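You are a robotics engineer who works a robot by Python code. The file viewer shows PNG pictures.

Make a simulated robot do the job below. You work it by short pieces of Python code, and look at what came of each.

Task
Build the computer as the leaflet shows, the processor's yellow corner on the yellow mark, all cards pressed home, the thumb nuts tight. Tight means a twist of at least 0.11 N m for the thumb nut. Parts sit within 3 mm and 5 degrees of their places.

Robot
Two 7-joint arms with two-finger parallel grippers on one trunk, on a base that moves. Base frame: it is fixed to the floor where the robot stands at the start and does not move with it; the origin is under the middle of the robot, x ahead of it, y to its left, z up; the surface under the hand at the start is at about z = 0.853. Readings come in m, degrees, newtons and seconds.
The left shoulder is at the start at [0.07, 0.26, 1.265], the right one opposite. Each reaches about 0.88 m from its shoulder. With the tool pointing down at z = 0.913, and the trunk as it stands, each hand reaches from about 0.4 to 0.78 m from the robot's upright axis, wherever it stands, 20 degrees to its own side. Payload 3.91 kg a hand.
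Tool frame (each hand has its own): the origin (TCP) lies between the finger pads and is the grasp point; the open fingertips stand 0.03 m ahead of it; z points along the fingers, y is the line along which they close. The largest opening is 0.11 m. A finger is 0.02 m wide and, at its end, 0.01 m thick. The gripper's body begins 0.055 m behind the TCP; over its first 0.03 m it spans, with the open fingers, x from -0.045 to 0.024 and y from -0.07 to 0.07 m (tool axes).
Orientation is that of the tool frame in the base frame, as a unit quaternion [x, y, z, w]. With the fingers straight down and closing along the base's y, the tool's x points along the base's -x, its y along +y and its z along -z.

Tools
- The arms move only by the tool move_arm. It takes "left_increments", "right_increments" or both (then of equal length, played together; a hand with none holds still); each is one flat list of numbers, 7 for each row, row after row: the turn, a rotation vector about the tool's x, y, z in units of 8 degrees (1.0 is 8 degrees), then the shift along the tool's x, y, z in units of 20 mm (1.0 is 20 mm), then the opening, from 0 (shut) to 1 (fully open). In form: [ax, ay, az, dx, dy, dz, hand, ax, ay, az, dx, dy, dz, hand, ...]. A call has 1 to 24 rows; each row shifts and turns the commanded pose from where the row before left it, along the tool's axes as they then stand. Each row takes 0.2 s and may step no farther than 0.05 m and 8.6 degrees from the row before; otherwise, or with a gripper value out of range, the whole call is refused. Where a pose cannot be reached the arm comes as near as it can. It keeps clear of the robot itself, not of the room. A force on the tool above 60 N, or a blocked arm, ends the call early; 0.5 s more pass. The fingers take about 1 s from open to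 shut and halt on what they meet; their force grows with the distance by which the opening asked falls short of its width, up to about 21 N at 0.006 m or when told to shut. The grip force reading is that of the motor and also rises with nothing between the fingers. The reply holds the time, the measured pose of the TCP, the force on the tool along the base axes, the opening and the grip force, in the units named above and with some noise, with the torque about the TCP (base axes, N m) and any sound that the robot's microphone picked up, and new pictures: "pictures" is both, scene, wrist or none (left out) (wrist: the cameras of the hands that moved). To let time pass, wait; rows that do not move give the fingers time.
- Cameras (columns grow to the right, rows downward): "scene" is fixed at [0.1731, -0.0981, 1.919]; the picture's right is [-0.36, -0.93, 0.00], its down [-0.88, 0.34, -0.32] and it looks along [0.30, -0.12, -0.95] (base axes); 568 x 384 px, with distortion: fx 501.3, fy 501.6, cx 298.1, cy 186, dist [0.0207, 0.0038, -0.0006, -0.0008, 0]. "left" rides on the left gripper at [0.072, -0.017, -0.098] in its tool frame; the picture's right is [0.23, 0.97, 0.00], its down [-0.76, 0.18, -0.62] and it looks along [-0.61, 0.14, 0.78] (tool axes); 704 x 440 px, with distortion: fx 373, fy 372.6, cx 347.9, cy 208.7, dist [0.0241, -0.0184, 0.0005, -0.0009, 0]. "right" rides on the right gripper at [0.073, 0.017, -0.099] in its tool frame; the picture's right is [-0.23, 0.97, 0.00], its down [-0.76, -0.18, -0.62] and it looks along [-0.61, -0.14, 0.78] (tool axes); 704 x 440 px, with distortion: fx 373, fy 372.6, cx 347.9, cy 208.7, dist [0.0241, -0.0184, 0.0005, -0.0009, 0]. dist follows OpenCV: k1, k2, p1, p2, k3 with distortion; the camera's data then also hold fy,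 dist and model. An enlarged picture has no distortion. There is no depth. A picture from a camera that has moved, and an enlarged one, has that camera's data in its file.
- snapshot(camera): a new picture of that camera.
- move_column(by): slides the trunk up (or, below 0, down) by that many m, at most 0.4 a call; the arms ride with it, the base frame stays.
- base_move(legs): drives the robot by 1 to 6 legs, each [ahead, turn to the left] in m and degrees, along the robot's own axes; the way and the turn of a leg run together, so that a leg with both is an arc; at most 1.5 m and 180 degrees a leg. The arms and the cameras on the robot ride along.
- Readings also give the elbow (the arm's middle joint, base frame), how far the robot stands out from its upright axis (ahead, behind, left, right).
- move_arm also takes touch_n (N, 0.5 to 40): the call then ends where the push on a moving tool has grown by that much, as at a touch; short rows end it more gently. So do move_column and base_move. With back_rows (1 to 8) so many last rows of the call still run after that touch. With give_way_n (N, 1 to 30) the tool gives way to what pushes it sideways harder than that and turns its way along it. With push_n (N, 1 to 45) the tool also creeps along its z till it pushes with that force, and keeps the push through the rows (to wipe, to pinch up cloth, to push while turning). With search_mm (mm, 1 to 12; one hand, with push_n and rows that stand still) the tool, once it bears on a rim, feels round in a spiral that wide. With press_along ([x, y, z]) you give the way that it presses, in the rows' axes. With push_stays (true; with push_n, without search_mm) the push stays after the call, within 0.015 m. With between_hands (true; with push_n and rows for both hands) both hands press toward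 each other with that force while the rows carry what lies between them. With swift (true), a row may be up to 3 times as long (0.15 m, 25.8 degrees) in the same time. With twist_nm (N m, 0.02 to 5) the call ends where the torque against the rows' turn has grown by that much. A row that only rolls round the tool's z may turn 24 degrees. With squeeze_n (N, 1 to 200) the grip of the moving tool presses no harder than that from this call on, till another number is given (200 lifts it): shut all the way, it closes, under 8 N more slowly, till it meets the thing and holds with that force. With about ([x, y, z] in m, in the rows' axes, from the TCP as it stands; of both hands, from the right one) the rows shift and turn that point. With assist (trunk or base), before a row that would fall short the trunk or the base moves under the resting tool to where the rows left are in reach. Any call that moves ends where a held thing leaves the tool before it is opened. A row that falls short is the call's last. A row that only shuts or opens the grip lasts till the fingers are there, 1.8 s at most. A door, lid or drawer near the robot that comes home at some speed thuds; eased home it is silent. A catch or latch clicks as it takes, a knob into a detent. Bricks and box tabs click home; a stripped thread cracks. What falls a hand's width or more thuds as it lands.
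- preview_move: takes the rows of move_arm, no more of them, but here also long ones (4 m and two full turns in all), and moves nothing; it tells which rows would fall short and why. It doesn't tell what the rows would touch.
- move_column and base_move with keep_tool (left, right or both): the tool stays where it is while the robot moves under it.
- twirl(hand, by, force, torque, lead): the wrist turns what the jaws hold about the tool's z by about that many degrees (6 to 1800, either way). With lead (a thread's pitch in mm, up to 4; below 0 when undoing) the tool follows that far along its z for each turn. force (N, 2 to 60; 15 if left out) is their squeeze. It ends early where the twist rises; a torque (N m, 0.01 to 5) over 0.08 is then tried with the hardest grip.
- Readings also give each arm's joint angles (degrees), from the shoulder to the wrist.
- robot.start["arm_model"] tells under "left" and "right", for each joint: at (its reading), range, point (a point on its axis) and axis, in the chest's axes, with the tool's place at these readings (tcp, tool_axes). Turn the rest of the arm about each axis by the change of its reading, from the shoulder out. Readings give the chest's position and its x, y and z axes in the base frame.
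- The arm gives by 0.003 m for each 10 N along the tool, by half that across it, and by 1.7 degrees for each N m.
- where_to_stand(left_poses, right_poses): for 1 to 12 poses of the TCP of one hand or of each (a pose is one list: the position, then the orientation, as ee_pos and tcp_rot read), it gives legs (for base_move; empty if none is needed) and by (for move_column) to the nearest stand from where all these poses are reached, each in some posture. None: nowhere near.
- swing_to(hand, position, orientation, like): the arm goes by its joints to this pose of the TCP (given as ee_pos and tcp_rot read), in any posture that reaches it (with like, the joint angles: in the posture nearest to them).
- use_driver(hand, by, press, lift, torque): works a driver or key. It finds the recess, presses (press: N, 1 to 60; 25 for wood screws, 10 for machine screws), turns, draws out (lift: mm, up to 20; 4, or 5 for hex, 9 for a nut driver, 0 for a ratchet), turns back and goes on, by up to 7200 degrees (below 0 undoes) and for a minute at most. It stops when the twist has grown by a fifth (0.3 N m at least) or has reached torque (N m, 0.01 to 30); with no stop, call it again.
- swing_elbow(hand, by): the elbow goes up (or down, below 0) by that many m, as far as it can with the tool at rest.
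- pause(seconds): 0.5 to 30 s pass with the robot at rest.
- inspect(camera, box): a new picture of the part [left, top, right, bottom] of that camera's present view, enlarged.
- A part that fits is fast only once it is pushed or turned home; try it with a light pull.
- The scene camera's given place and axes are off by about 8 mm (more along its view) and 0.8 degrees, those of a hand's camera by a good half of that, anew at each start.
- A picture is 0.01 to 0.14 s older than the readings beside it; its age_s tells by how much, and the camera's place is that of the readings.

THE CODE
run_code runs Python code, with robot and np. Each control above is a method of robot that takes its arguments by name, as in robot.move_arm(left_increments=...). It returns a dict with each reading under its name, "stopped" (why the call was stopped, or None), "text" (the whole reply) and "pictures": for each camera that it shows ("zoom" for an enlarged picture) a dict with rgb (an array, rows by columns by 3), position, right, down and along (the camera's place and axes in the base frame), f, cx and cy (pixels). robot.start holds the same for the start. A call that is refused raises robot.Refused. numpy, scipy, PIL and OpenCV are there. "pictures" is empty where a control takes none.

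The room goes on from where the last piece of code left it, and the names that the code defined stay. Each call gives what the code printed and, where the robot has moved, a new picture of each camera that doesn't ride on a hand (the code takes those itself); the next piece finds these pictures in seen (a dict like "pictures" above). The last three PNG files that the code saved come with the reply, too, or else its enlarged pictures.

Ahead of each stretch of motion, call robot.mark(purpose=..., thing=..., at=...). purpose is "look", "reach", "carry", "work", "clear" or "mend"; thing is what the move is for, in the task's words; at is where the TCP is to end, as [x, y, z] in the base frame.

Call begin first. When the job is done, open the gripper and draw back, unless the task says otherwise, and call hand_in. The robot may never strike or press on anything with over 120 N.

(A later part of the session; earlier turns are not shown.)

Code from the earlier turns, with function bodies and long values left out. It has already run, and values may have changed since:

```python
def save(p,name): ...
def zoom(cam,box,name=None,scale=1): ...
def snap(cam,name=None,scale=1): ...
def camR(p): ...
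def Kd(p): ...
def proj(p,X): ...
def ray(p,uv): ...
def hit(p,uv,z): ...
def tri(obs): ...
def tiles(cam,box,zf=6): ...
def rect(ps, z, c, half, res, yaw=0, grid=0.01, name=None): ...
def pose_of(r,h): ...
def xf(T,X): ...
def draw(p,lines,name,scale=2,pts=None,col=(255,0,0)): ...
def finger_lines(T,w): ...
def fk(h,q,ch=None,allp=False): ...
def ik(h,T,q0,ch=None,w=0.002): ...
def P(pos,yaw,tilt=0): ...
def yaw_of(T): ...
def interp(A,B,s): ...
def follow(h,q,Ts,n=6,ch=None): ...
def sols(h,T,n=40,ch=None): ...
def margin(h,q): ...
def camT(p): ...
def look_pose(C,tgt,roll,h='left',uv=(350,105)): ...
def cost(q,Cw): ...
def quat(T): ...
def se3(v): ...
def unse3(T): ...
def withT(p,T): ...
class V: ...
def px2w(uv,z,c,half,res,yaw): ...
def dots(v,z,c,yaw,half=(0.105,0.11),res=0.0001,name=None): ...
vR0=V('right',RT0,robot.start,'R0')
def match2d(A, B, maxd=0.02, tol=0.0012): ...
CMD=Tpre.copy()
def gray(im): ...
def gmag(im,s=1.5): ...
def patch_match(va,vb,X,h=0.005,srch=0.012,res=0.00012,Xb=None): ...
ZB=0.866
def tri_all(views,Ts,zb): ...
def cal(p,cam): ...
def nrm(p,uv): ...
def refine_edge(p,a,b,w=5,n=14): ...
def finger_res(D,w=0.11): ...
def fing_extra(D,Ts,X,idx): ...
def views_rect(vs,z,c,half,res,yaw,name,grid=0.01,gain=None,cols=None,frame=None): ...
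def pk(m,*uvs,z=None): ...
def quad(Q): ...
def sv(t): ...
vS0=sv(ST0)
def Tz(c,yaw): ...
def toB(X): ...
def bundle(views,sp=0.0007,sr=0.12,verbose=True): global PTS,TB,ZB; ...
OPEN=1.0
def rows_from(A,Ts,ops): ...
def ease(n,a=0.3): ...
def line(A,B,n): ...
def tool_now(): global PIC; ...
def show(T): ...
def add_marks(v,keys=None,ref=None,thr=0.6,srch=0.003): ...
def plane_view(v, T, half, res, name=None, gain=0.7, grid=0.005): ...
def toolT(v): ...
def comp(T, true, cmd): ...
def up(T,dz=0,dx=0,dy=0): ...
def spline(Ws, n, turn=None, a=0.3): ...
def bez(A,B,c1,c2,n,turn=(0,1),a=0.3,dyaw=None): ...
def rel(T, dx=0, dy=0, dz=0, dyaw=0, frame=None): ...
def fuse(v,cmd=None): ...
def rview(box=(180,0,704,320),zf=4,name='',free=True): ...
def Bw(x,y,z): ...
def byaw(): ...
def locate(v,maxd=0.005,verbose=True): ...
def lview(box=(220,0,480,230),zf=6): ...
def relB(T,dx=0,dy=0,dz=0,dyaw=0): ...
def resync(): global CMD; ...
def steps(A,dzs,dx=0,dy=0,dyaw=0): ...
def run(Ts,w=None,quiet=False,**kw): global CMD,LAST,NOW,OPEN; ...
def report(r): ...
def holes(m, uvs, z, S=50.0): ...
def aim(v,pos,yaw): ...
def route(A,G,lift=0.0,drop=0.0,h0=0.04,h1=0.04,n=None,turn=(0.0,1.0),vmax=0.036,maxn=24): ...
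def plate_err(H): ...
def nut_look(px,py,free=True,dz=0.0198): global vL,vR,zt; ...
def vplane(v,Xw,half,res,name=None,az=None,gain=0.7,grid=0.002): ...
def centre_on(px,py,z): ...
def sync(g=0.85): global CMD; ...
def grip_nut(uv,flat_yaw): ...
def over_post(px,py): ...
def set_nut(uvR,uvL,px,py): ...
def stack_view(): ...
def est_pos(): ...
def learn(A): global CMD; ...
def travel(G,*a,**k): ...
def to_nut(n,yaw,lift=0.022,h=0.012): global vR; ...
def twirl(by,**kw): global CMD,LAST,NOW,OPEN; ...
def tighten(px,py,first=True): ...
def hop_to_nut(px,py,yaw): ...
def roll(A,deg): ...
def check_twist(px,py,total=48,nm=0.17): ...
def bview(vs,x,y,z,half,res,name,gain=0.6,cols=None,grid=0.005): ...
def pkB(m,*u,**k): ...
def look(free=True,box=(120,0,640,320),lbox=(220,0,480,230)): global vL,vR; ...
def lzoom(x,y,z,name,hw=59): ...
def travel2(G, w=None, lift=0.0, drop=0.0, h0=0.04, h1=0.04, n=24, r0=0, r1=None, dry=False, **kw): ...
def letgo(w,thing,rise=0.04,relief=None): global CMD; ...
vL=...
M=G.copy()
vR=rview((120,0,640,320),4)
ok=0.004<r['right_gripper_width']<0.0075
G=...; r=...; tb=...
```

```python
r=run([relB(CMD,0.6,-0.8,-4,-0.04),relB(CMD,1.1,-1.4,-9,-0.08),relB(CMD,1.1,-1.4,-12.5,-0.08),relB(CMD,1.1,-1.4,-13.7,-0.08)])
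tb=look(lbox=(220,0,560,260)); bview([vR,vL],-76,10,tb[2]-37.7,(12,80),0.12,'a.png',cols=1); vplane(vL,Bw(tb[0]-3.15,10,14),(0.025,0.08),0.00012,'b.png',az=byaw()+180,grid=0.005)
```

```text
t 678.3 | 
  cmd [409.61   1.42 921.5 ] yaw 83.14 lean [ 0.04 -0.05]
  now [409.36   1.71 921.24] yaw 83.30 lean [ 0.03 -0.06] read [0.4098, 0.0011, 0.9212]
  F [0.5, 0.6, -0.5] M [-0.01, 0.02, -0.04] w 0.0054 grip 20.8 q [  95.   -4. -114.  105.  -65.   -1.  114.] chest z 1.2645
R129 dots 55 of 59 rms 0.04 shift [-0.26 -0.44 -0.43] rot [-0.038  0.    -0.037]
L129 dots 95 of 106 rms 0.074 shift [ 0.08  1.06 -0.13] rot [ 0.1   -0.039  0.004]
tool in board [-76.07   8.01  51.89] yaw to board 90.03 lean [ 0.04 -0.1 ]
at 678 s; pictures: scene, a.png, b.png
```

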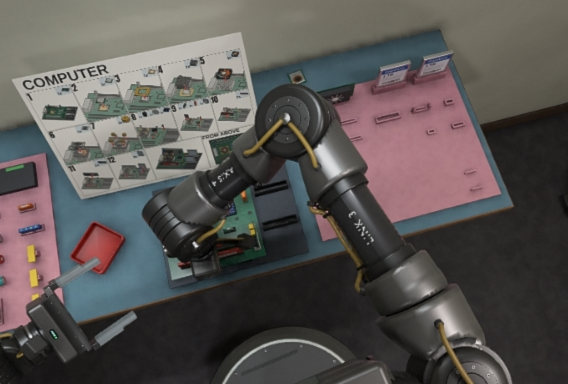

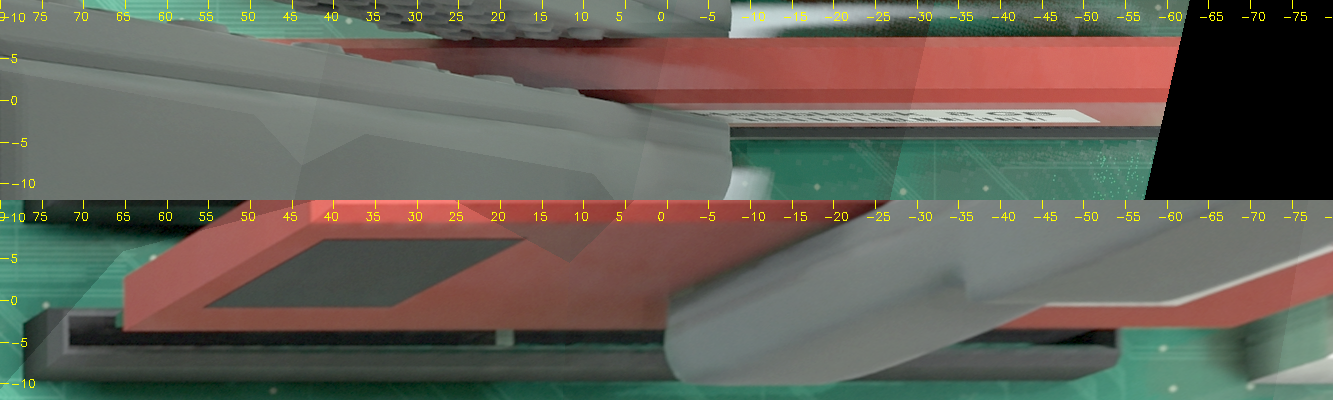

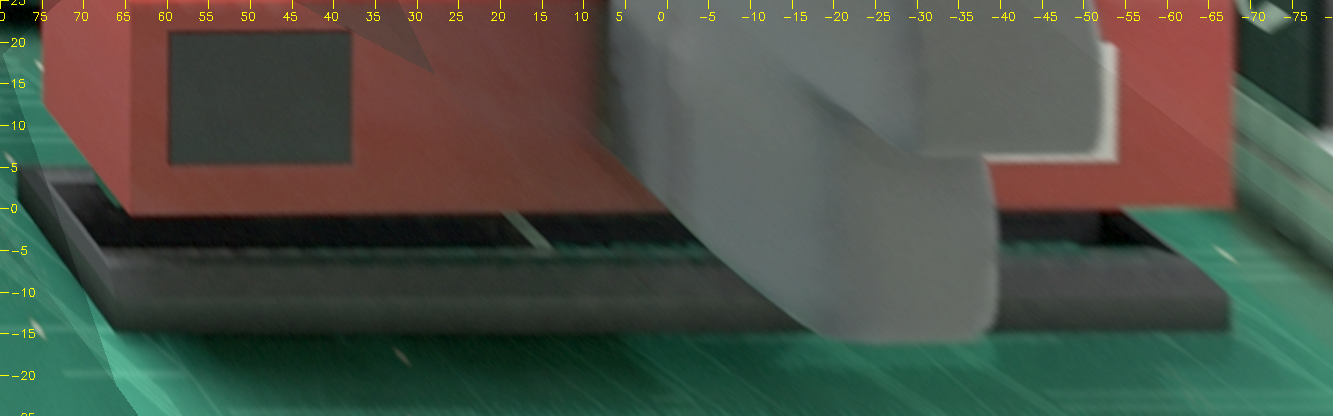

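```python
r=run([relB(CMD,0.1,1.3,-0.8)])
tb=look(lbox=(220,0,560,260))
ey=9.45-tb[1]; ex=-75.95-tb[0]; print(ex,ey)
if abs(ey)<0.9 and abs(ex)<0.7:
    robot.mark(purpose='work',thing='memory stick',at=[float(x) for x in relB(CMD,ex,ey,-7.5)[:3,3]])
    r=run(steps(CMD,[1.2,1.5,1.5,1.5,1.5,1.5,1.5,1.5,1.5,1.2,1,1,1],dx=ex*0.8,dy=ey*0.8),touch_n=32)
    tb=look(free=False,lbox=(220,0,560,260))
vplane(vL,Bw(-79.05,10,14),(0.025,0.08),0.00012,'b.png',az=byaw()+180,grid=0.005)
```

```text
t 678.7 | 
  cmd [409.86   2.69 920.7 ] yaw 83.14 lean [ 0.04 -0.05]
  now [410.12   2.53 921.07] yaw 83.28 lean [-0.01 -0.1 ] read [0.4098, 0.0022, 0.9207]
  F [-1.0, 0.1, -1.2] M [0.0, 0.03, -0.01] w 0.0054 grip 21.1 q [  95.   -4. -114.  105.  -65.   -1.  114.] chest z 1.2645
R130 dots 54 of 58 rms 0.056 shift [-0.43 -0.17 -0.33] rot [-0.005 -0.021  0.007]
L130 dots 92 of 101 rms 0.065 shift [ 0.03  1.03 -0.04] rot [ 0.102 -0.041  0.004]
tool in board [-76.24   9.48  51.47] yaw to board 90.05 lean [ 0.03 -0.11]
0.2949708724389808 -0.027996141883328107
t 681.6 | heard: snap
  cmd [410.1    2.64 903.3 ] yaw 83.14 lean [ 0.04 -0.05]
  now [409.39   2.6  912.46] yaw 83.31 lean [0.23 0.05] read [0.4094, 0.0011, 0.9109]
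  F [0.4, -0.3, 19.4] M [-0.01, 0.03, -0.01] w 0.0056 grip 20.5 q [  94.   -4. -115.  104.  -65.   -2.  113.] chest z 1.2643
R131 dots 50 of 57 rms 0.041 shift [ 0.22  0.9  -0.7 ] rot [-0.025 -0.012  0.002]
L131 dots 90 of 103 rms 0.068 shift [-1.15  0.59  0.37] rot [0.045 0.027 0.132]
tool in board [-76.07   9.5   41.54] yaw to board 90.08 lean [0.24 0.05]
at 682 s; pictures: scene, b.png
```

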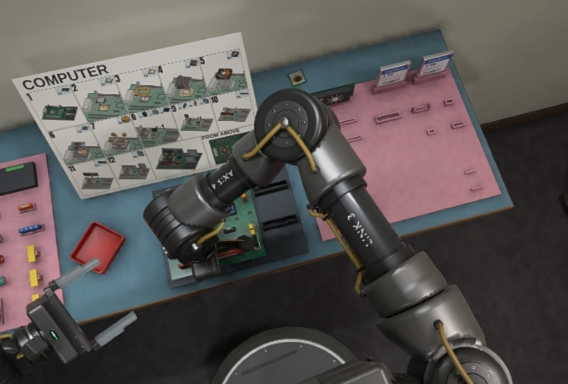

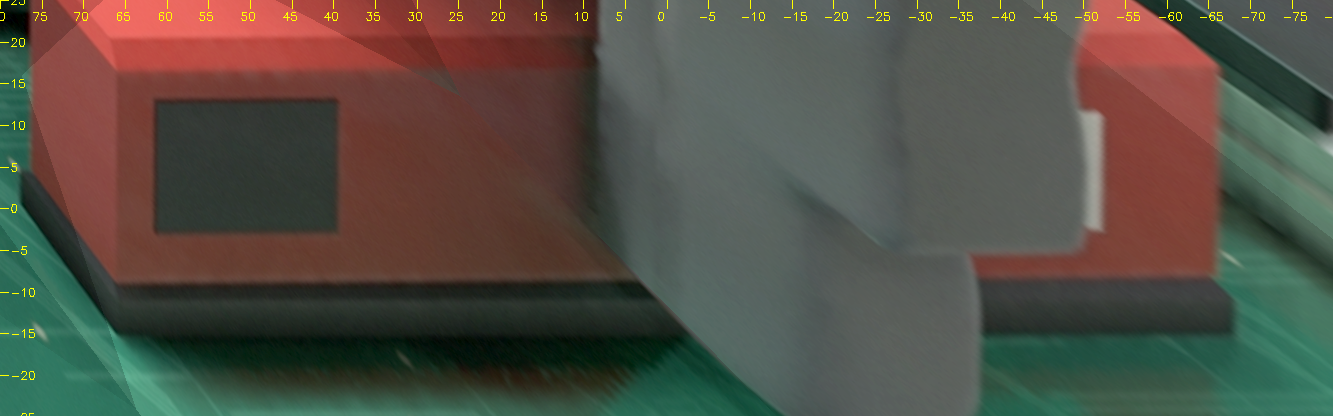

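```python
bview([vS0,vR0],212,-312,46,(30,85),0.125,'a.png',cols=1,grid=0.01)
zoom('scene',(120,150,175,195),'c.png',2)
```

```text
at 682 s; pictures: a.png, c.png
```

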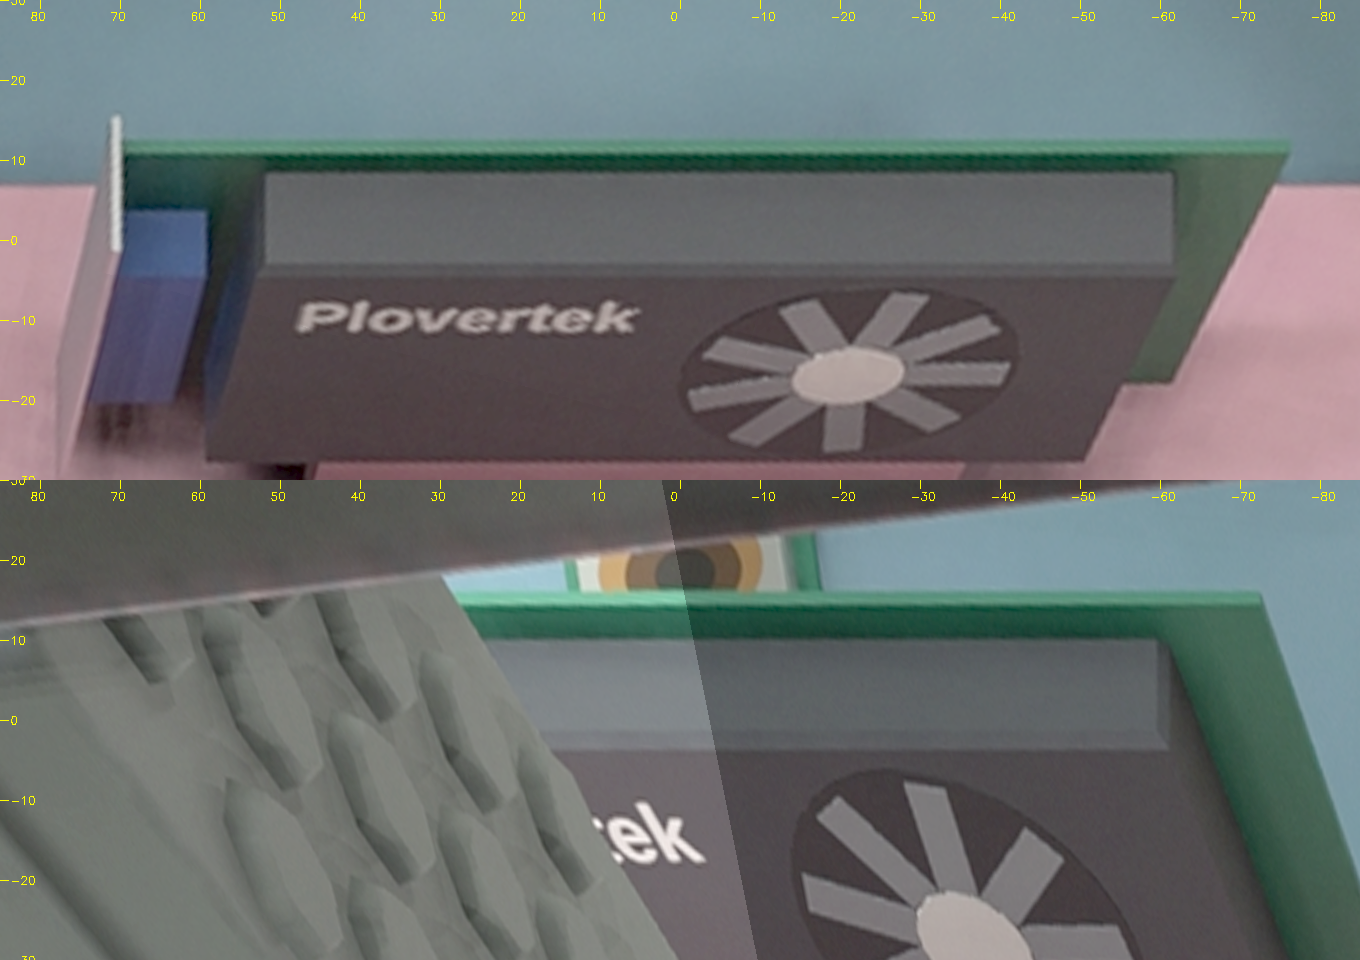

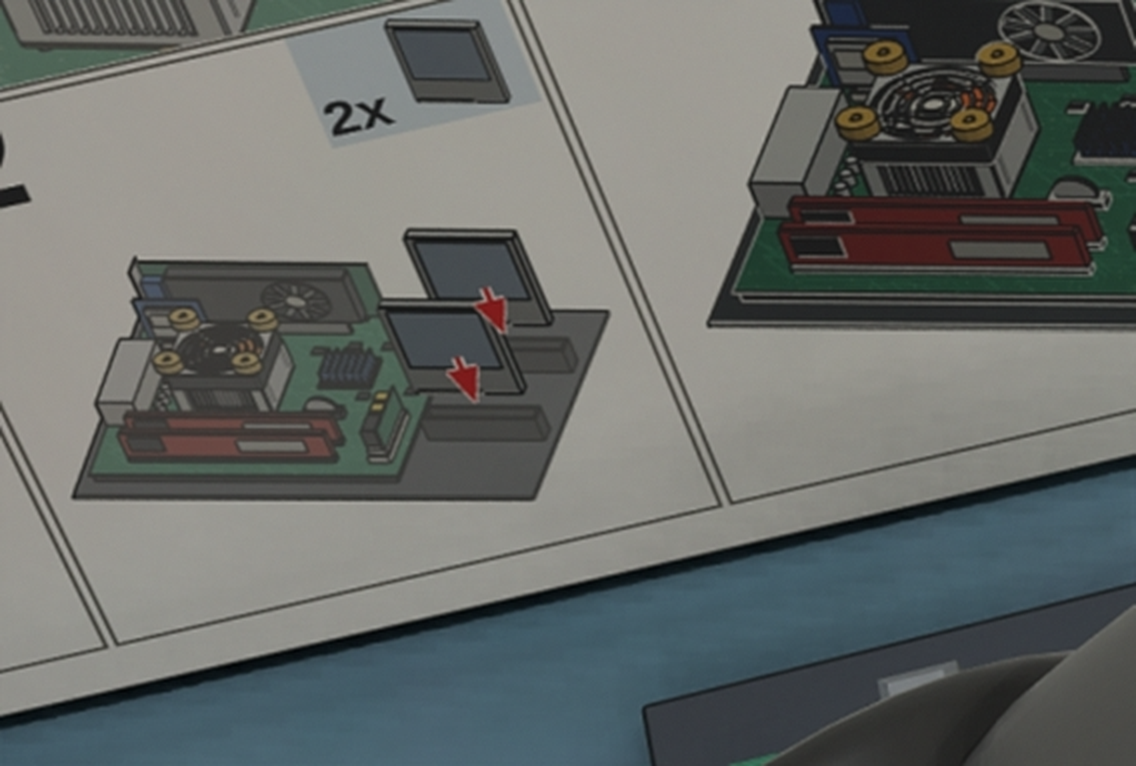

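```python
a=pkB('a',(1291,141),(1262,593)); print('pcb top right back',a)
b=pkB('a',(1174,277),(1169,750)); print('shroud top right front',b)
print('pcb top left',pkB('a',(122,141),z=ZB+a[2]/1000),'shroud top left',pkB('a',(264,277),z=ZB+b[2]/1000))
bview([vS0,vR0],208,-312,-5.7,(20,85),0.125,'b.png',cols=1,grid=0.01)
```

```text
pcb top right back [ 221.5034 -386.9104   51.525 ]
shroud top right front [ 206.9284 -373.5516   47.0888]
pcb top left [ 221.456  -241.5568   51.525 ] shroud top left [ 206.8183 -259.844    47.0888]
at 682 s; pictures: b.png
```

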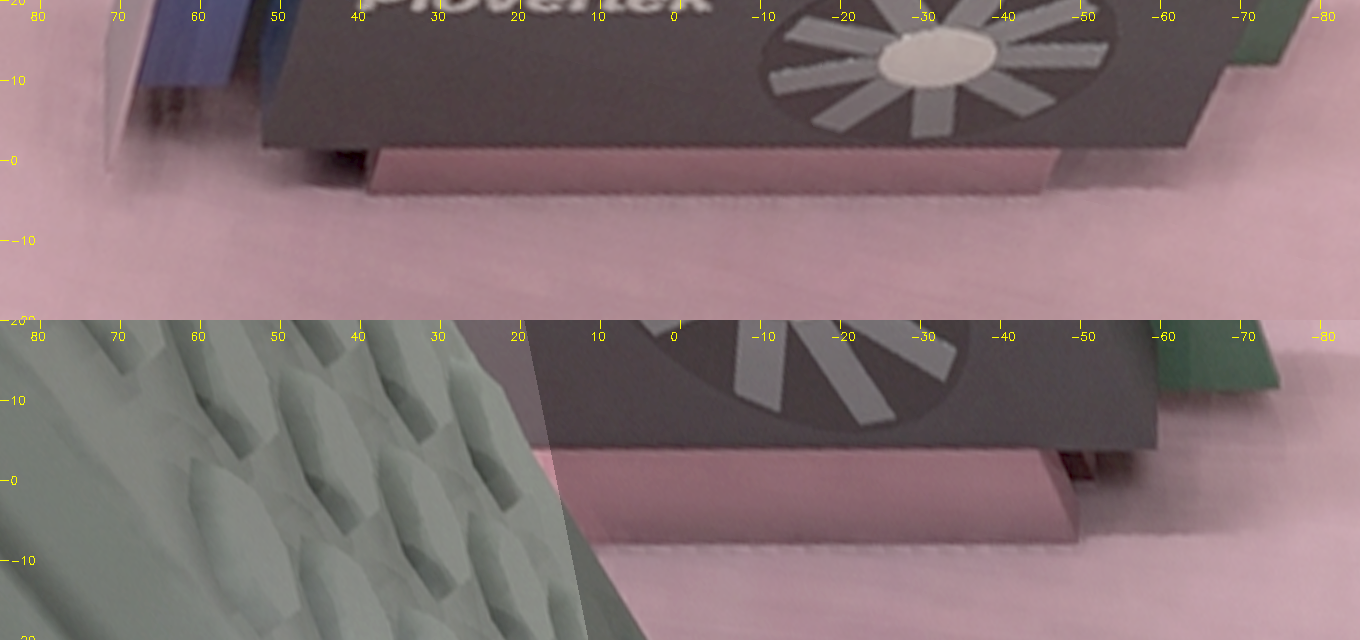

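```python
r=letgo(0.0095,'memory stick')
G=P(Bw(214.2,-314.25,93),byaw()+90)
robot.mark(purpose='reach',thing='graphics card',at=[float(x) for x in G[:3,3]])
r=travel(G,w=0.032,lift=0.055,drop=0.01,h0=0.03,h1=0.03)
if r:
    vR=rview((120,0,640,320),4); tb=toB(toolT(vR)[:3,3])*1000; print(tb, yaw_of(toolT(vR))-byaw())
    bview([vR,vS0],214.2,-314.25,51.5,(16,80),0.12,'a.png',cols=1)
    snap('right','b.png',1.5)
```

```text
t 683.4 | 
  cmd [410.1    2.64 910.67] yaw 83.14 lean [ 0.04 -0.05]
  now [410.76   3.48 911.72] yaw 83.31 lean [ 0.1  -0.02] read [0.4094, 0.0018, 0.9122]
  F [-0.8, 0.1, 0.9] M [-0.01, -0.02, 0.01] w 0.0086 grip 0.0 q [  94.   -4. -114.  104.  -65.   -2.  113.] chest z 1.2651
t 687.4 | 
  cmd [ 659.75 -353.44  961.95] yaw 83.23 lean [ 0. -0.]
  now [ 659.37 -353.62  964.37] yaw 83.47 lean [-0.01 -0.18] read [0.66, -0.3537, 0.963]
  F [0.1, 0.3, -0.3] M [-0.02, 0.02, 0.01] w 0.0321 grip 0.0 q [  99.   23. -128.   54.  -65.   26.   41.] chest z 1.2603
[ 214.3233 -314.4383   94.0774] 90.23920444905443
at 687 s; pictures: scene, a.png, b.png
```

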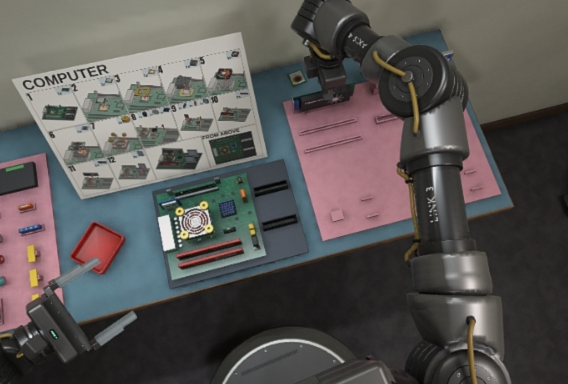

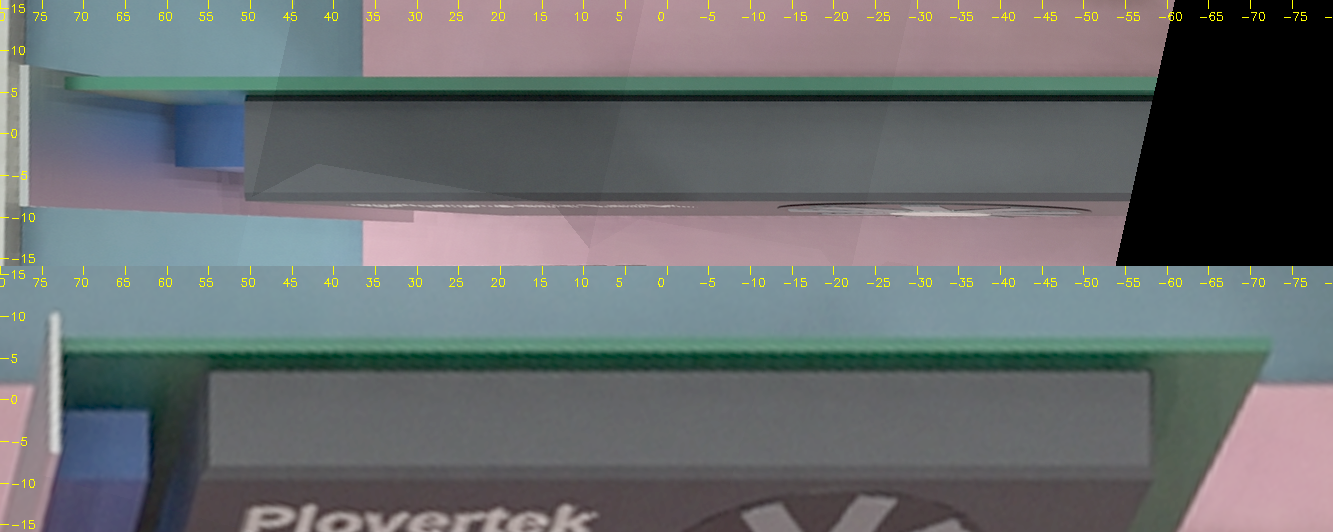

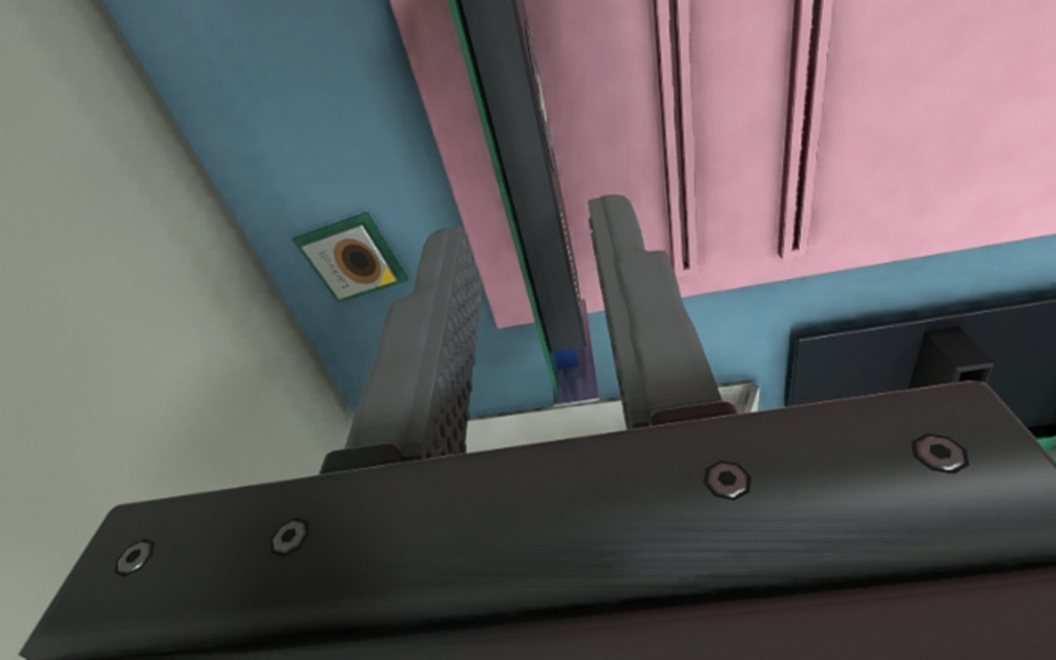

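```python
G=aim(vR,Bw(213.7,-314.5,43),byaw()+90)
M=G.copy(); M[2,3]=CMD[2,3]-0.011
r=run([interp(CMD,M,0.5),M,interp(M,G,0.3),interp(M,G,0.62),interp(M,G,0.87),G],w=[0.031,0.03,0.028,0.026,0.024,0.023])
vR=rview((120,0,640,320),4); tb=toB(toolT(vR)[:3,3])*1000; print(tb, yaw_of(toolT(vR))-byaw())
bview([vR],tb[0],tb[1],51.5,(16,80),0.12,'a.png',cols=1)
```

```text
t 689.0 | 
  cmd [ 659.19 -353.55  911.53] yaw 82.99 lean [0.02 0.13]
  now [ 659.75 -353.59  913.65] yaw 83.16 lean [-0.07  0.15] read [0.6592, -0.3549, 0.9123]
  F [-0.2, 0.4, 1.1] M [-0.02, 0.01, -0.01] w 0.0228 grip 0.2 q [  93.   22. -128.   50.  -62.   25.   41.] chest z 1.2603
[ 213.8106 -315.0947   43.2335] 89.92579590140633
at 689 s; pictures: scene, a.png
```

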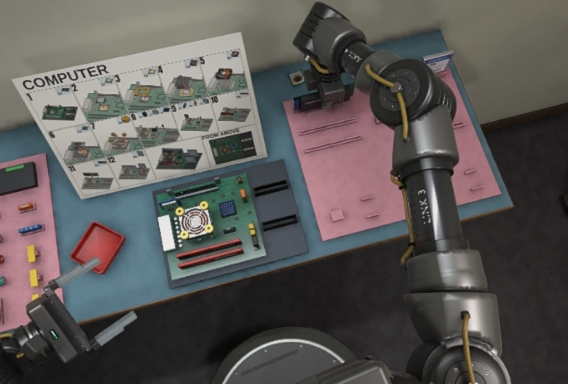

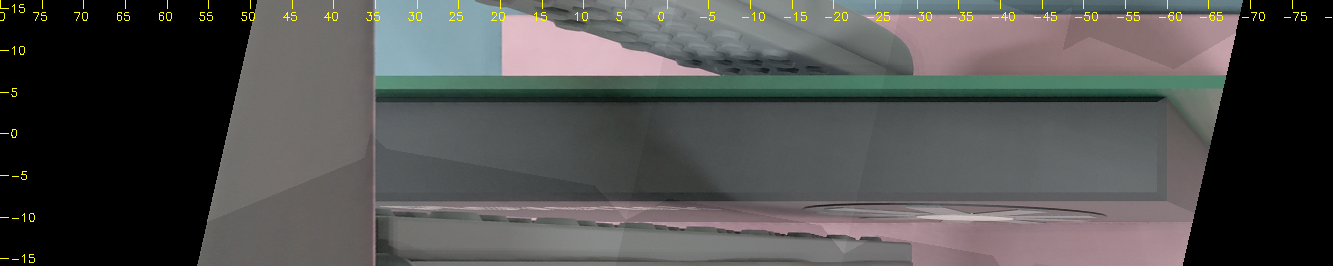

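```python
vSl=sv(tiles('scene',(20,20,290,200),3))
vLl=lview((60,0,560,200))
bview([vSl,vLl],200,20,0,(110,160),0.5,'a.png',cols=2,grid=0.02)
```

```text
L135 dots 96 of 107 rms 0.051 shift [-0.87  1.09 -0.9 ] rot [-0.001  0.04   0.039]
at 689 s; pictures: a.png
```

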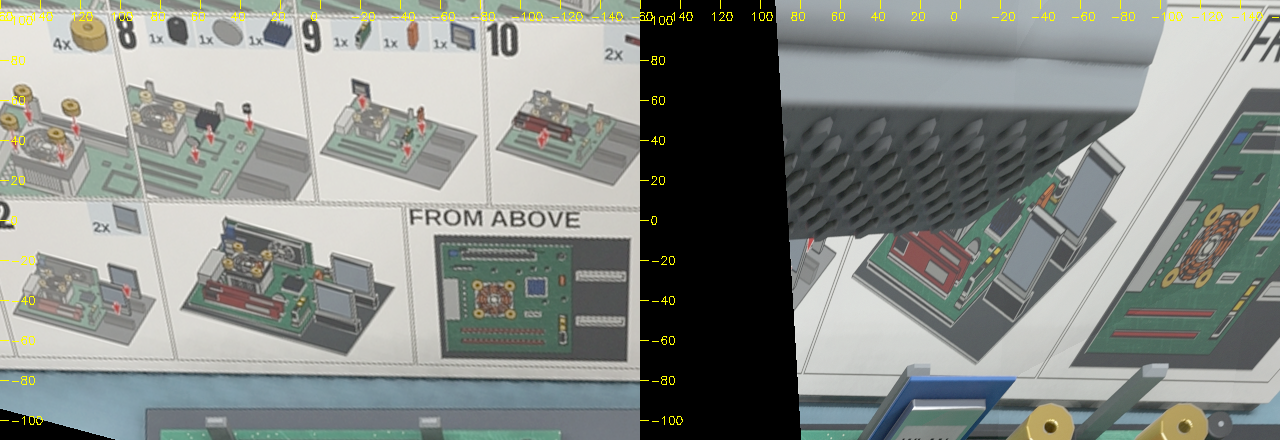

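```python
print(pkB('a',(441,357),(1084,367)), pkB('a',(434,236),(1252,89)), pkB('a',(346,356),(978,363)), pkB('a',(181,301),(852,275)))
```

```text
pick residual mm 2.33
   pick residual mm 1.08
[129.3072 -41.7585   0.0567] [166.0333 -41.2032  54.8235] [133.3909   7.3377  -3.7059] [151.9095  85.6925  15.1944]
at 689 s; pictures: none, as the robot has not moved
```

```python
from scipy.special import comb
def bez(G,ctrl,lift=0.0,drop=0.0,n=None,w=None,dry=False,**kw):
    A=CMD.copy(); Pn=np.array([up(A,lift)[:3,3]]+[Bw(*c) for c in ctrl]+[up(G,drop)[:3,3]]); k=len(Pn)-1; t=np.linspace(0,1,300)[:,None]
    mid=sum(comb(k,i)*(1-t)**(k-i)*t**i*Pn[i] for i in range(k+1))
    p=np.vstack([A[:3,3],mid,G[:3,3]]); d=np.r_[0,np.cumsum(np.linalg.norm(np.diff(p,axis=0),axis=1))]; L=d[-1]
    n=n or int(min(24,max(5,np.ceil(L/0.036*1.25)))); path=[]; fr=[]
    for s in ease(n,0.22)*L:
        f=np.clip((s-lift)/(L-lift-drop),0,1); T=interp(A,G,f); T[:3,3]=[np.interp(s,d,p[:,i]) for i in range(3)]; path.append(T); fr.append(f)
    w0=OPEN*0.11; ws=list(np.interp(fr,[0.05,0.7],[w0,w0 if w is None else w]))
    t=robot.preview_move(right_increments=rows_from(CMD,path,np.array(ws)/0.11))['text']
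    if dry or not t.startswith('every row is in reach'): print('PREVIEW',t); print(np.array([np.r_[toB(T[:3,3])*1000,yaw_of(T),x*1000] for T,x in zip(path,ws)]).round(1)); return None
    r=run(path,ws,**kw)
    if not r['stopped']: learn(A)
    return r
r=run([relB(CMD,-0.2,0,0)],w=0.0,quiet=True); r=run([CMD.copy()],w=0.0)
ok=0.012<r['right_gripper_width']<0.016
if ok:
    G=P(Bw(76.5,15.1,88),byaw()+90)
    robot.mark(purpose='carry',thing='graphics card',at=[float(x) for x in G[:3,3]])
    r=run(steps(CMD,[-2,-4,-7,-9]),touch_n=12)
    if not r['stopped']:
        r=bez(G,[(214,-314,125),(70,-330,125),(76,-150,120),(76.5,15,130)],lift=0.015,drop=0.008,dry=True)
```

```text
t 690.2 | 
  cmd [ 658.99 -353.52  911.53] yaw 82.99 lean [0.02 0.13]
  now [ 659.71 -353.59  913.61] yaw 83.15 lean [-0.16  0.15] read [0.6591, -0.3549, 0.9123]
  F [-0.6, 0.0, 0.5] M [0.0, 0.03, 0.02] w 0.0147 grip 21.3 q [  93.   22. -128.   50.  -62.   25.   40.] chest z 1.2603
t 692.2 | 
  cmd [ 658.99 -353.52  933.53] yaw 82.99 lean [0.02 0.13]
  now [ 658.51 -353.54  935.26] yaw 83.09 lean [-0.02  0.14] read [0.6598, -0.3523, 0.937]
  F [-0.2, 0.0, -1.5] M [-0.01, 0.0, 0.0] w 0.0147 grip 21.4 q [  95.   23. -127.   53.  -64.   25.   41.] chest z 1.2603
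PREVIEW every row is in reach
[[ 213.5 -314.4   72.    83.     0. ]
 [ 211.1 -314.5   88.6   83.     0. ]
 [ 190.7 -311.8  104.5   83.     0. ]
 [ 161.7 -298.8  113.8   83.     0. ]
 [ 137.  -276.8  118.4   83.1    0. ]
 [ 118.2 -249.2  120.6   83.1    0. ]
 [ 104.4 -218.7  121.7   83.1    0. ]
 [  94.5 -186.7  122.    83.1    0. ]
 [  87.5 -153.9  121.9   83.1    0. ]
 [  82.6 -120.8  121.3   83.2    0. ]
 [  79.4  -87.4  120.1   83.2    0. ]
 [  77.5  -54.   118.    83.2    0. ]
 [  76.6  -21.   114.1   83.2    0. ]
 [  76.5    4.6  107.4   83.2    0. ]
 [  76.5   15.1   95.4   83.2    0. ]
 [  76.5   15.1   88.    83.2    0. ]]
at 692 s; pictures: scene
```

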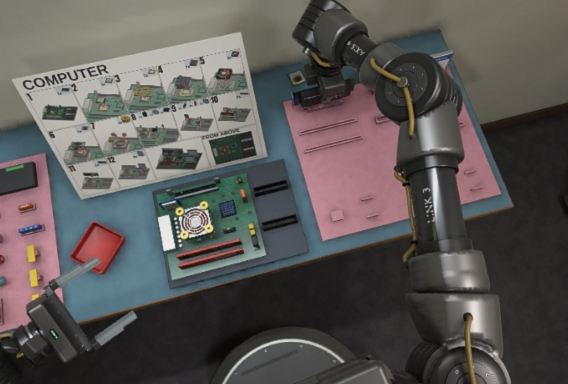

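```python
r=bez(G,[(214,-314,125),(70,-330,125),(76,-150,120),(76.5,15,130)],lift=0.015,drop=0.008,n=19)
tb=look(lbox=(160,0,500,230)); bview([vR,vL],80,15,tb[2]-56.9,(20,85),0.125,'a.png',cols=1); vplane(vL,Bw(tb[0]+5.7,15,45),(0.05,0.085),0.000125,'b.png',az=byaw()+180,grid=0.005); snap('right','c.png',1.5)
```

```text
t 696.5 | 
  cmd [561.81 -10.16 956.95] yaw 83.23 lean [ 0. -0.]
  now [561.27  -7.65 956.71] yaw 83.64 lean [ 0.28 -0.01] read [0.5608, -0.0094, 0.9569]
  F [0.0, 0.1, -3.0] M [0.01, 0.01, 0.01] w 0.0147 grip 21.0 q [  98.   -4. -114.   72.  -68.   14.   84.] chest z 1.259
R139 dots 26 of 47 rms 0.042 shift [ 0.11  0.22 -0.15] rot [-0.091  0.05   0.003]
L139 dots 101 of 112 rms 0.042 shift [-0.86  1.08 -0.95] rot [-0.008  0.039  0.036]
tool in board [75.67 15.97 87.64] yaw to board 90.41 lean [ 0.24 -0.07]
at 696 s; pictures: scene, a.png, b.png, c.png
```

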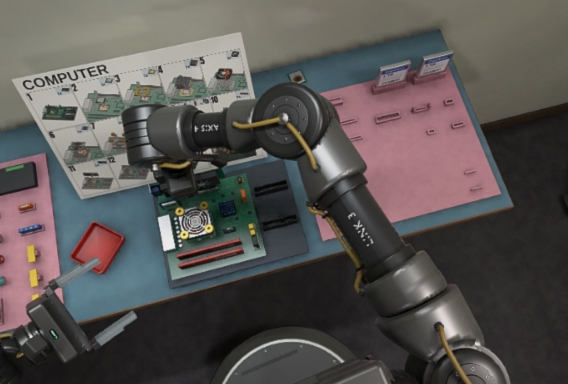

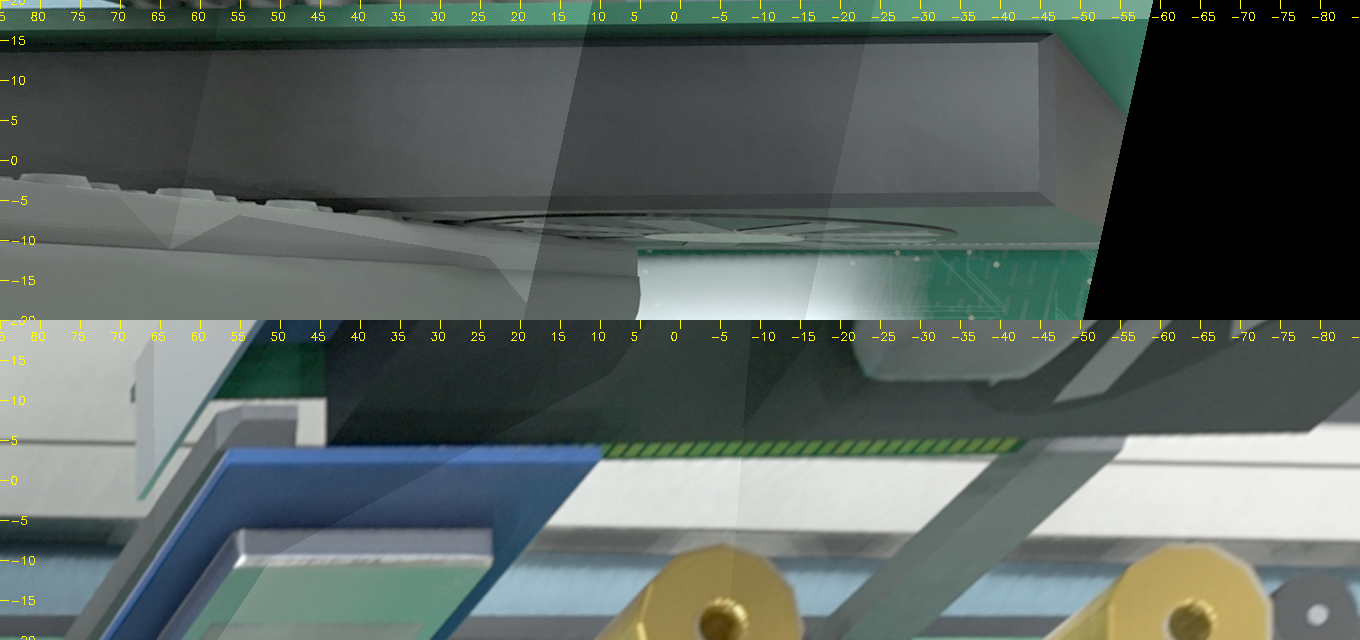

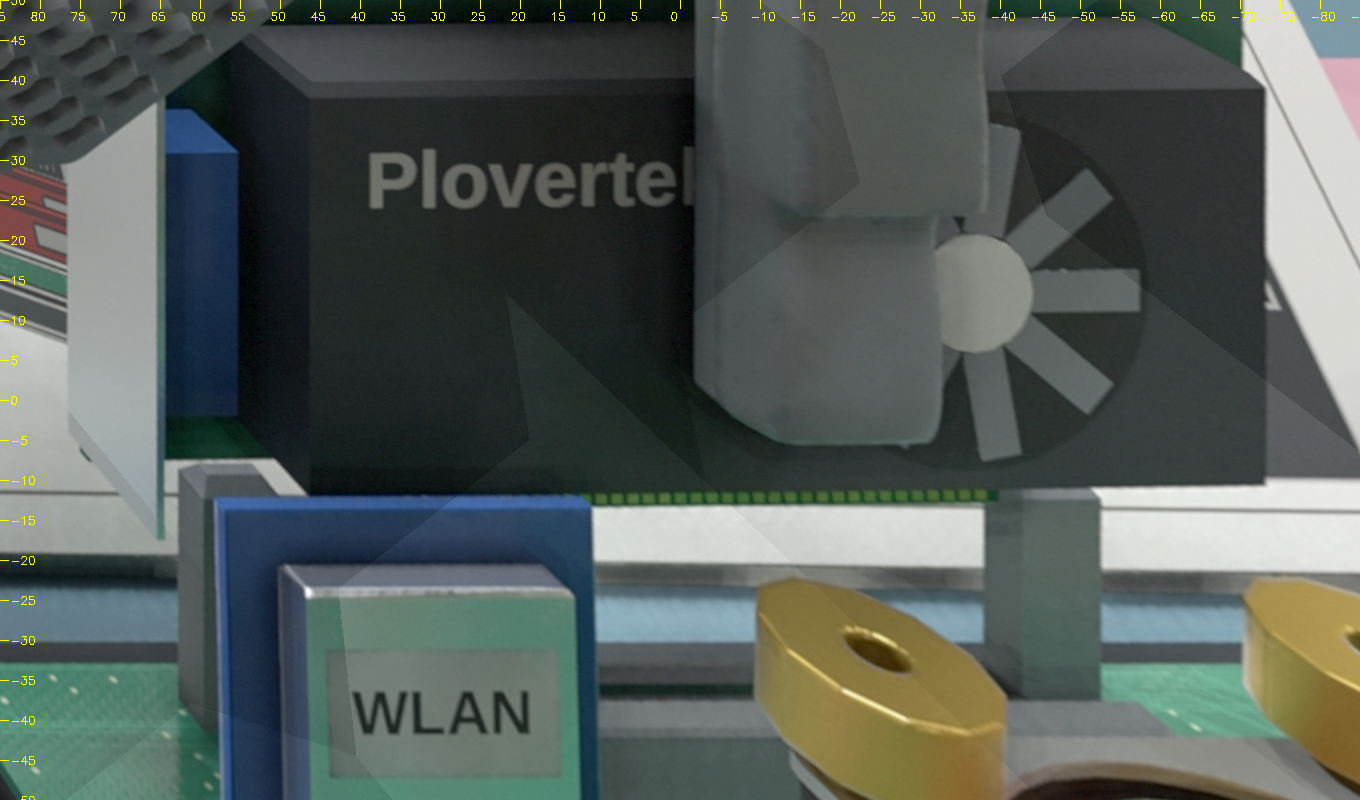

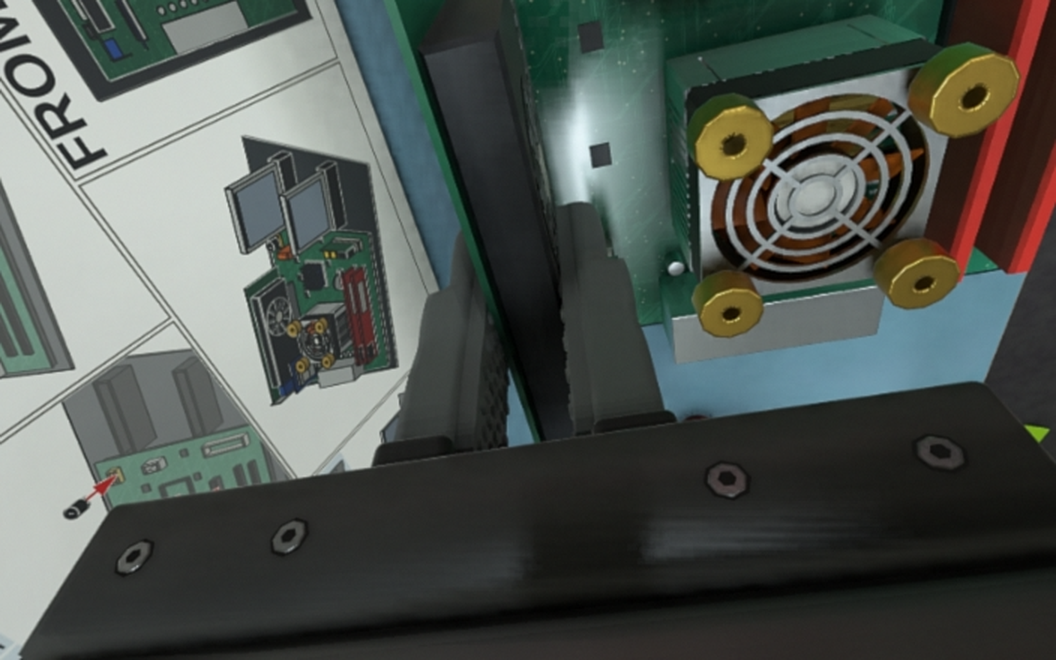

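```python
bview([vR,vL],75,13,91,(14,66),0.1,'a.png',cols=1)
bview([vR,vL],72,13,44,(14,66),0.1,'b.png',cols=1)
```

```text
at 696 s; pictures: a.png, b.png
```

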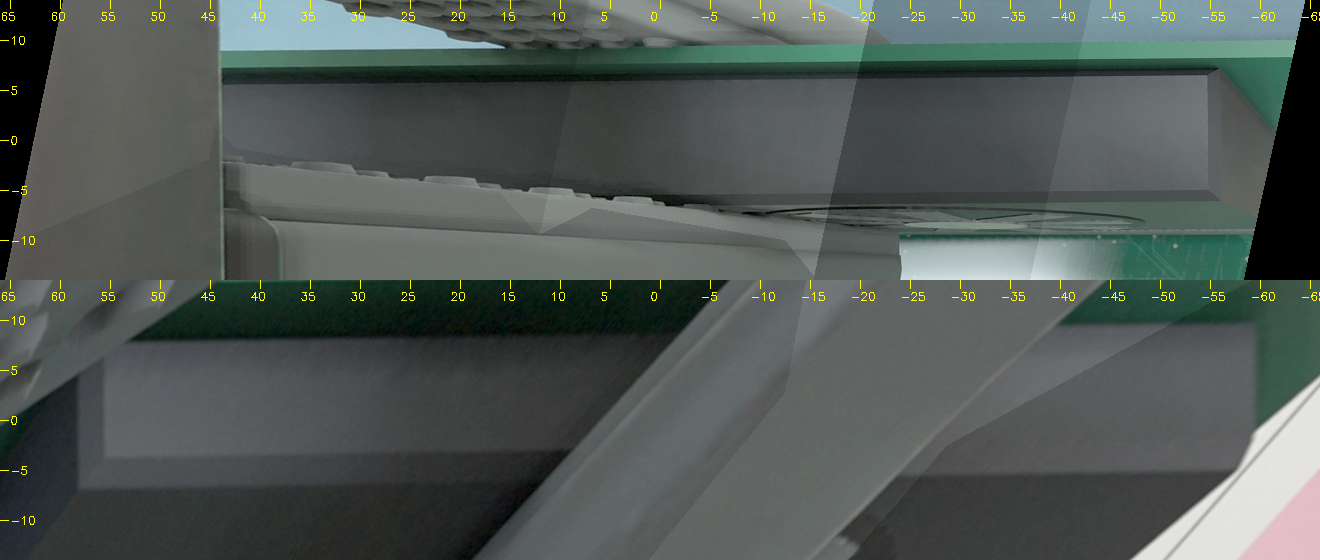

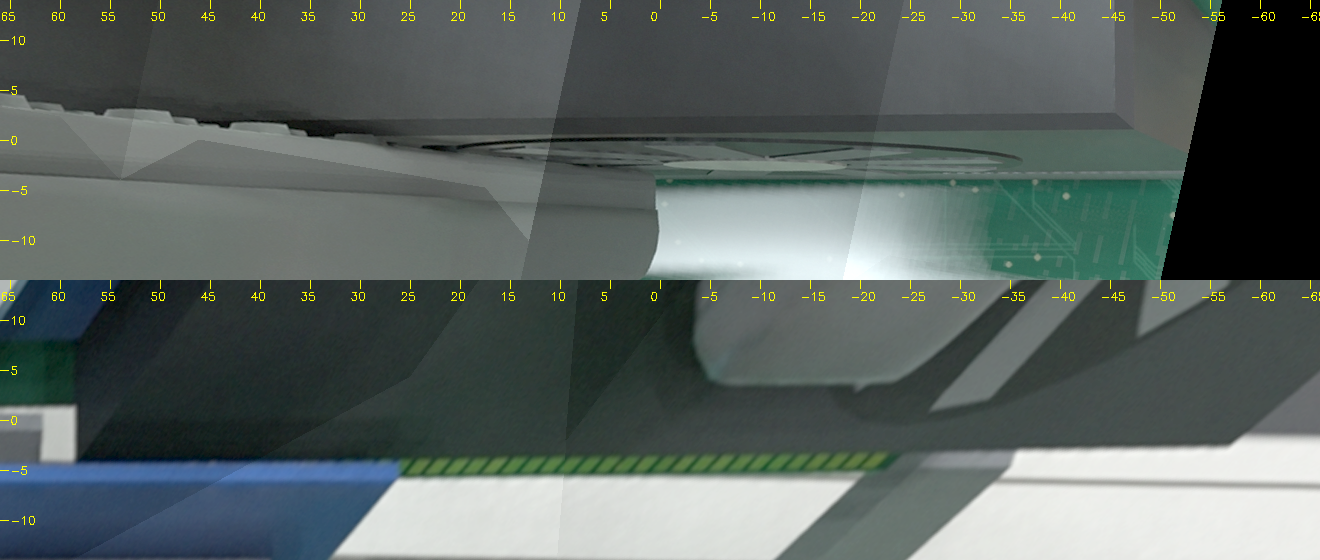

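```python
a=pkB('a',(1219,201),(1235,471)); print(a, pkB('a',(79,489),z=ZB+(a[2]-0.3)/1000))
print('pcb back',[pkB('a',u,z=ZB+(a[2]+4.5)/1000) for u in [(222,51),(700,46.5),(1290,41)]])
print('bottom front',[pkB('b',u,z=ZB+(a[2]-47)/1000) for u in [(670,180),(1180,177)]], pkB('b',(1228,444),z=ZB+(a[2]-47)/1000))
```

```text
[ 68.7826 -43.0762  91.7324] [67.4037 71.6154 91.4324]
pcb back [array([82.6233, 50.4138, 96.2324]), array([83.0489,  5.208 , 96.2324]), array([ 83.569 , -50.5901,  96.2324])]
bottom front [array([67.9611, 11.6279, 44.7324]), array([ 68.2595, -39.1117,  44.7324])] [ 68.6855 -42.7168  44.7324]
at 696 s; pictures: none, as the robot has not moved
```

```python
A=CMD.copy()
r=run([relB(A,1.0,-0.8,-2.5,-0.35),relB(A,1.5,-1.2,-7,-0.52),relB(A,1.7,-1.2,-12,-0.52),relB(A,1.8,-1.2,-17,-0.52),relB(A,1.9,-1.2,-20.5,-0.52)],touch_n=6)
tb=look(lbox=(160,0,500,230)); bview([vR,vL],77,13,tb[2]+4.1,(14,66),0.1,'a.png',cols=1)
```

```text
t 697.9 | 
  cmd [563.1  -11.02 936.41] yaw 82.74 lean [0.07 0.01]
  now [562.65 -10.55 936.3 ] yaw 83.13 lean [ 0.31 -0.11] read [0.5623, -0.0117, 0.9372]
  F [-0.1, 0.5, -1.7] M [0.04, -0.01, -0.02] w 0.0147 grip 21.0 q [  96.   -4. -115.   71.  -67.   13.   84.] chest z 1.259
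R140 dots 34 of 54 rms 0.055 shift [-0.04  0.94 -0.14] rot [-0.062  0.104  0.024]
L140 dots 100 of 113 rms 0.045 shift [-0.87  1.14 -0.97] rot [-0.01   0.038  0.038]
tool in board [77.12 14.87 67.57] yaw to board 89.92 lean [ 0.23 -0.15]
at 698 s; pictures: scene, a.png
```

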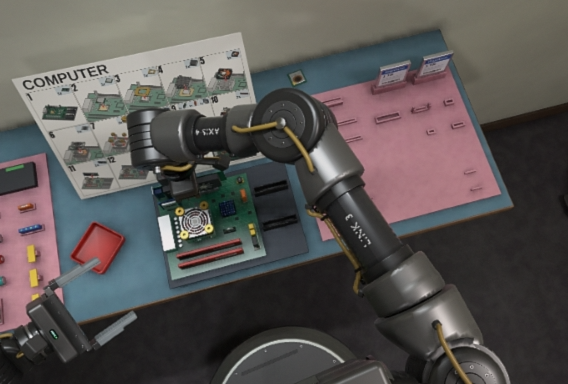

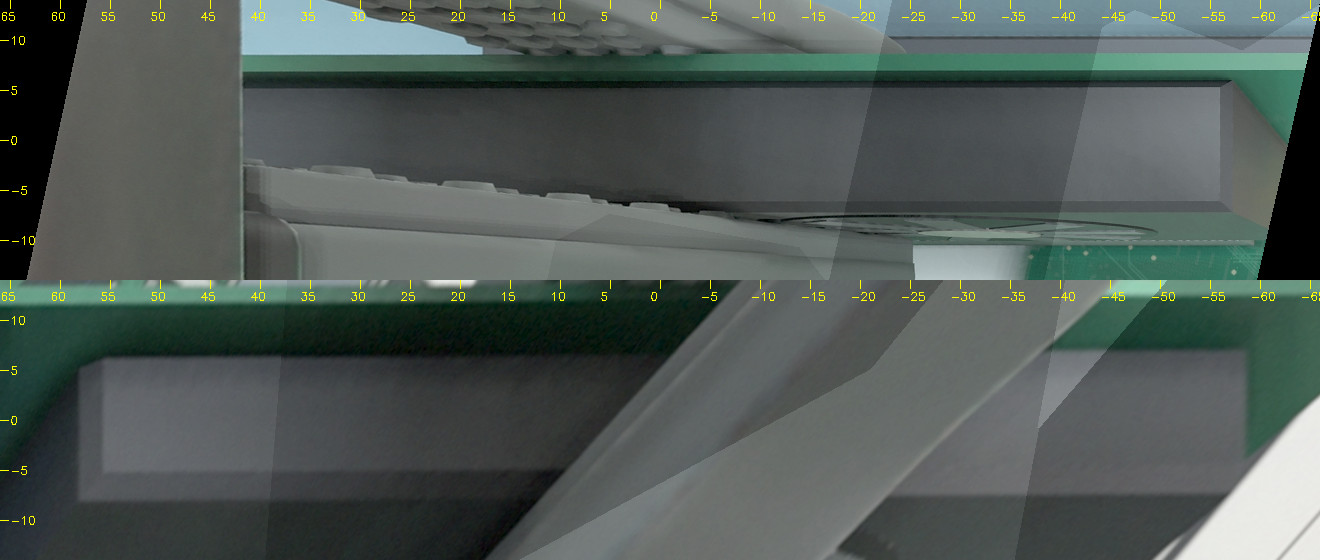

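```python
robot.mark(purpose='work',thing='graphics card',at=[float(x) for x in relB(CMD,0.5,-0.1,-10.7)[:3,3]])
r=run(steps(CMD,[1.5,2,2,1.8,1.8,1.8,1.8,1.8,1.5,1.5,1.2,1,1],dx=0.5,dy=-0.1),touch_n=34)
tb=look(free=False,lbox=(160,0,500,230)); bview([vR,vL],77,13,61,(14,66),0.1,'a.png',cols=1); vplane(vL,Bw(70.2,15,35),(0.04,0.085),0.000125,'b.png',az=byaw()+180,grid=0.005)
```

```text
t 700.9 | heard: snap
  cmd [563.58 -11.18 915.71] yaw 82.74 lean [0.07 0.01]
  now [562.99 -10.29 926.94] yaw 83.16 lean [0.3  0.09] read [0.5634, -0.0105, 0.9273]
  F [-2.8, 0.2, 22.7] M [0.13, 0.23, -0.01] w 0.0147 grip 21.1 q [  94.   -5. -116.   69.  -67.   13.   82.] chest z 1.2586
R141 dots 42 of 64 rms 0.037 shift [-0.86 -0.22 -0.9 ] rot [-0.016  0.026  0.006]
L141 dots 97 of 107 rms 0.039 shift [-1.34  0.39  0.41] rot [0.055 0.012 0.039]
tool in board [77.15 14.63 57.35] yaw to board 89.93 lean [0.26 0.1 ]
at 701 s; pictures: scene, a.png, b.png
```

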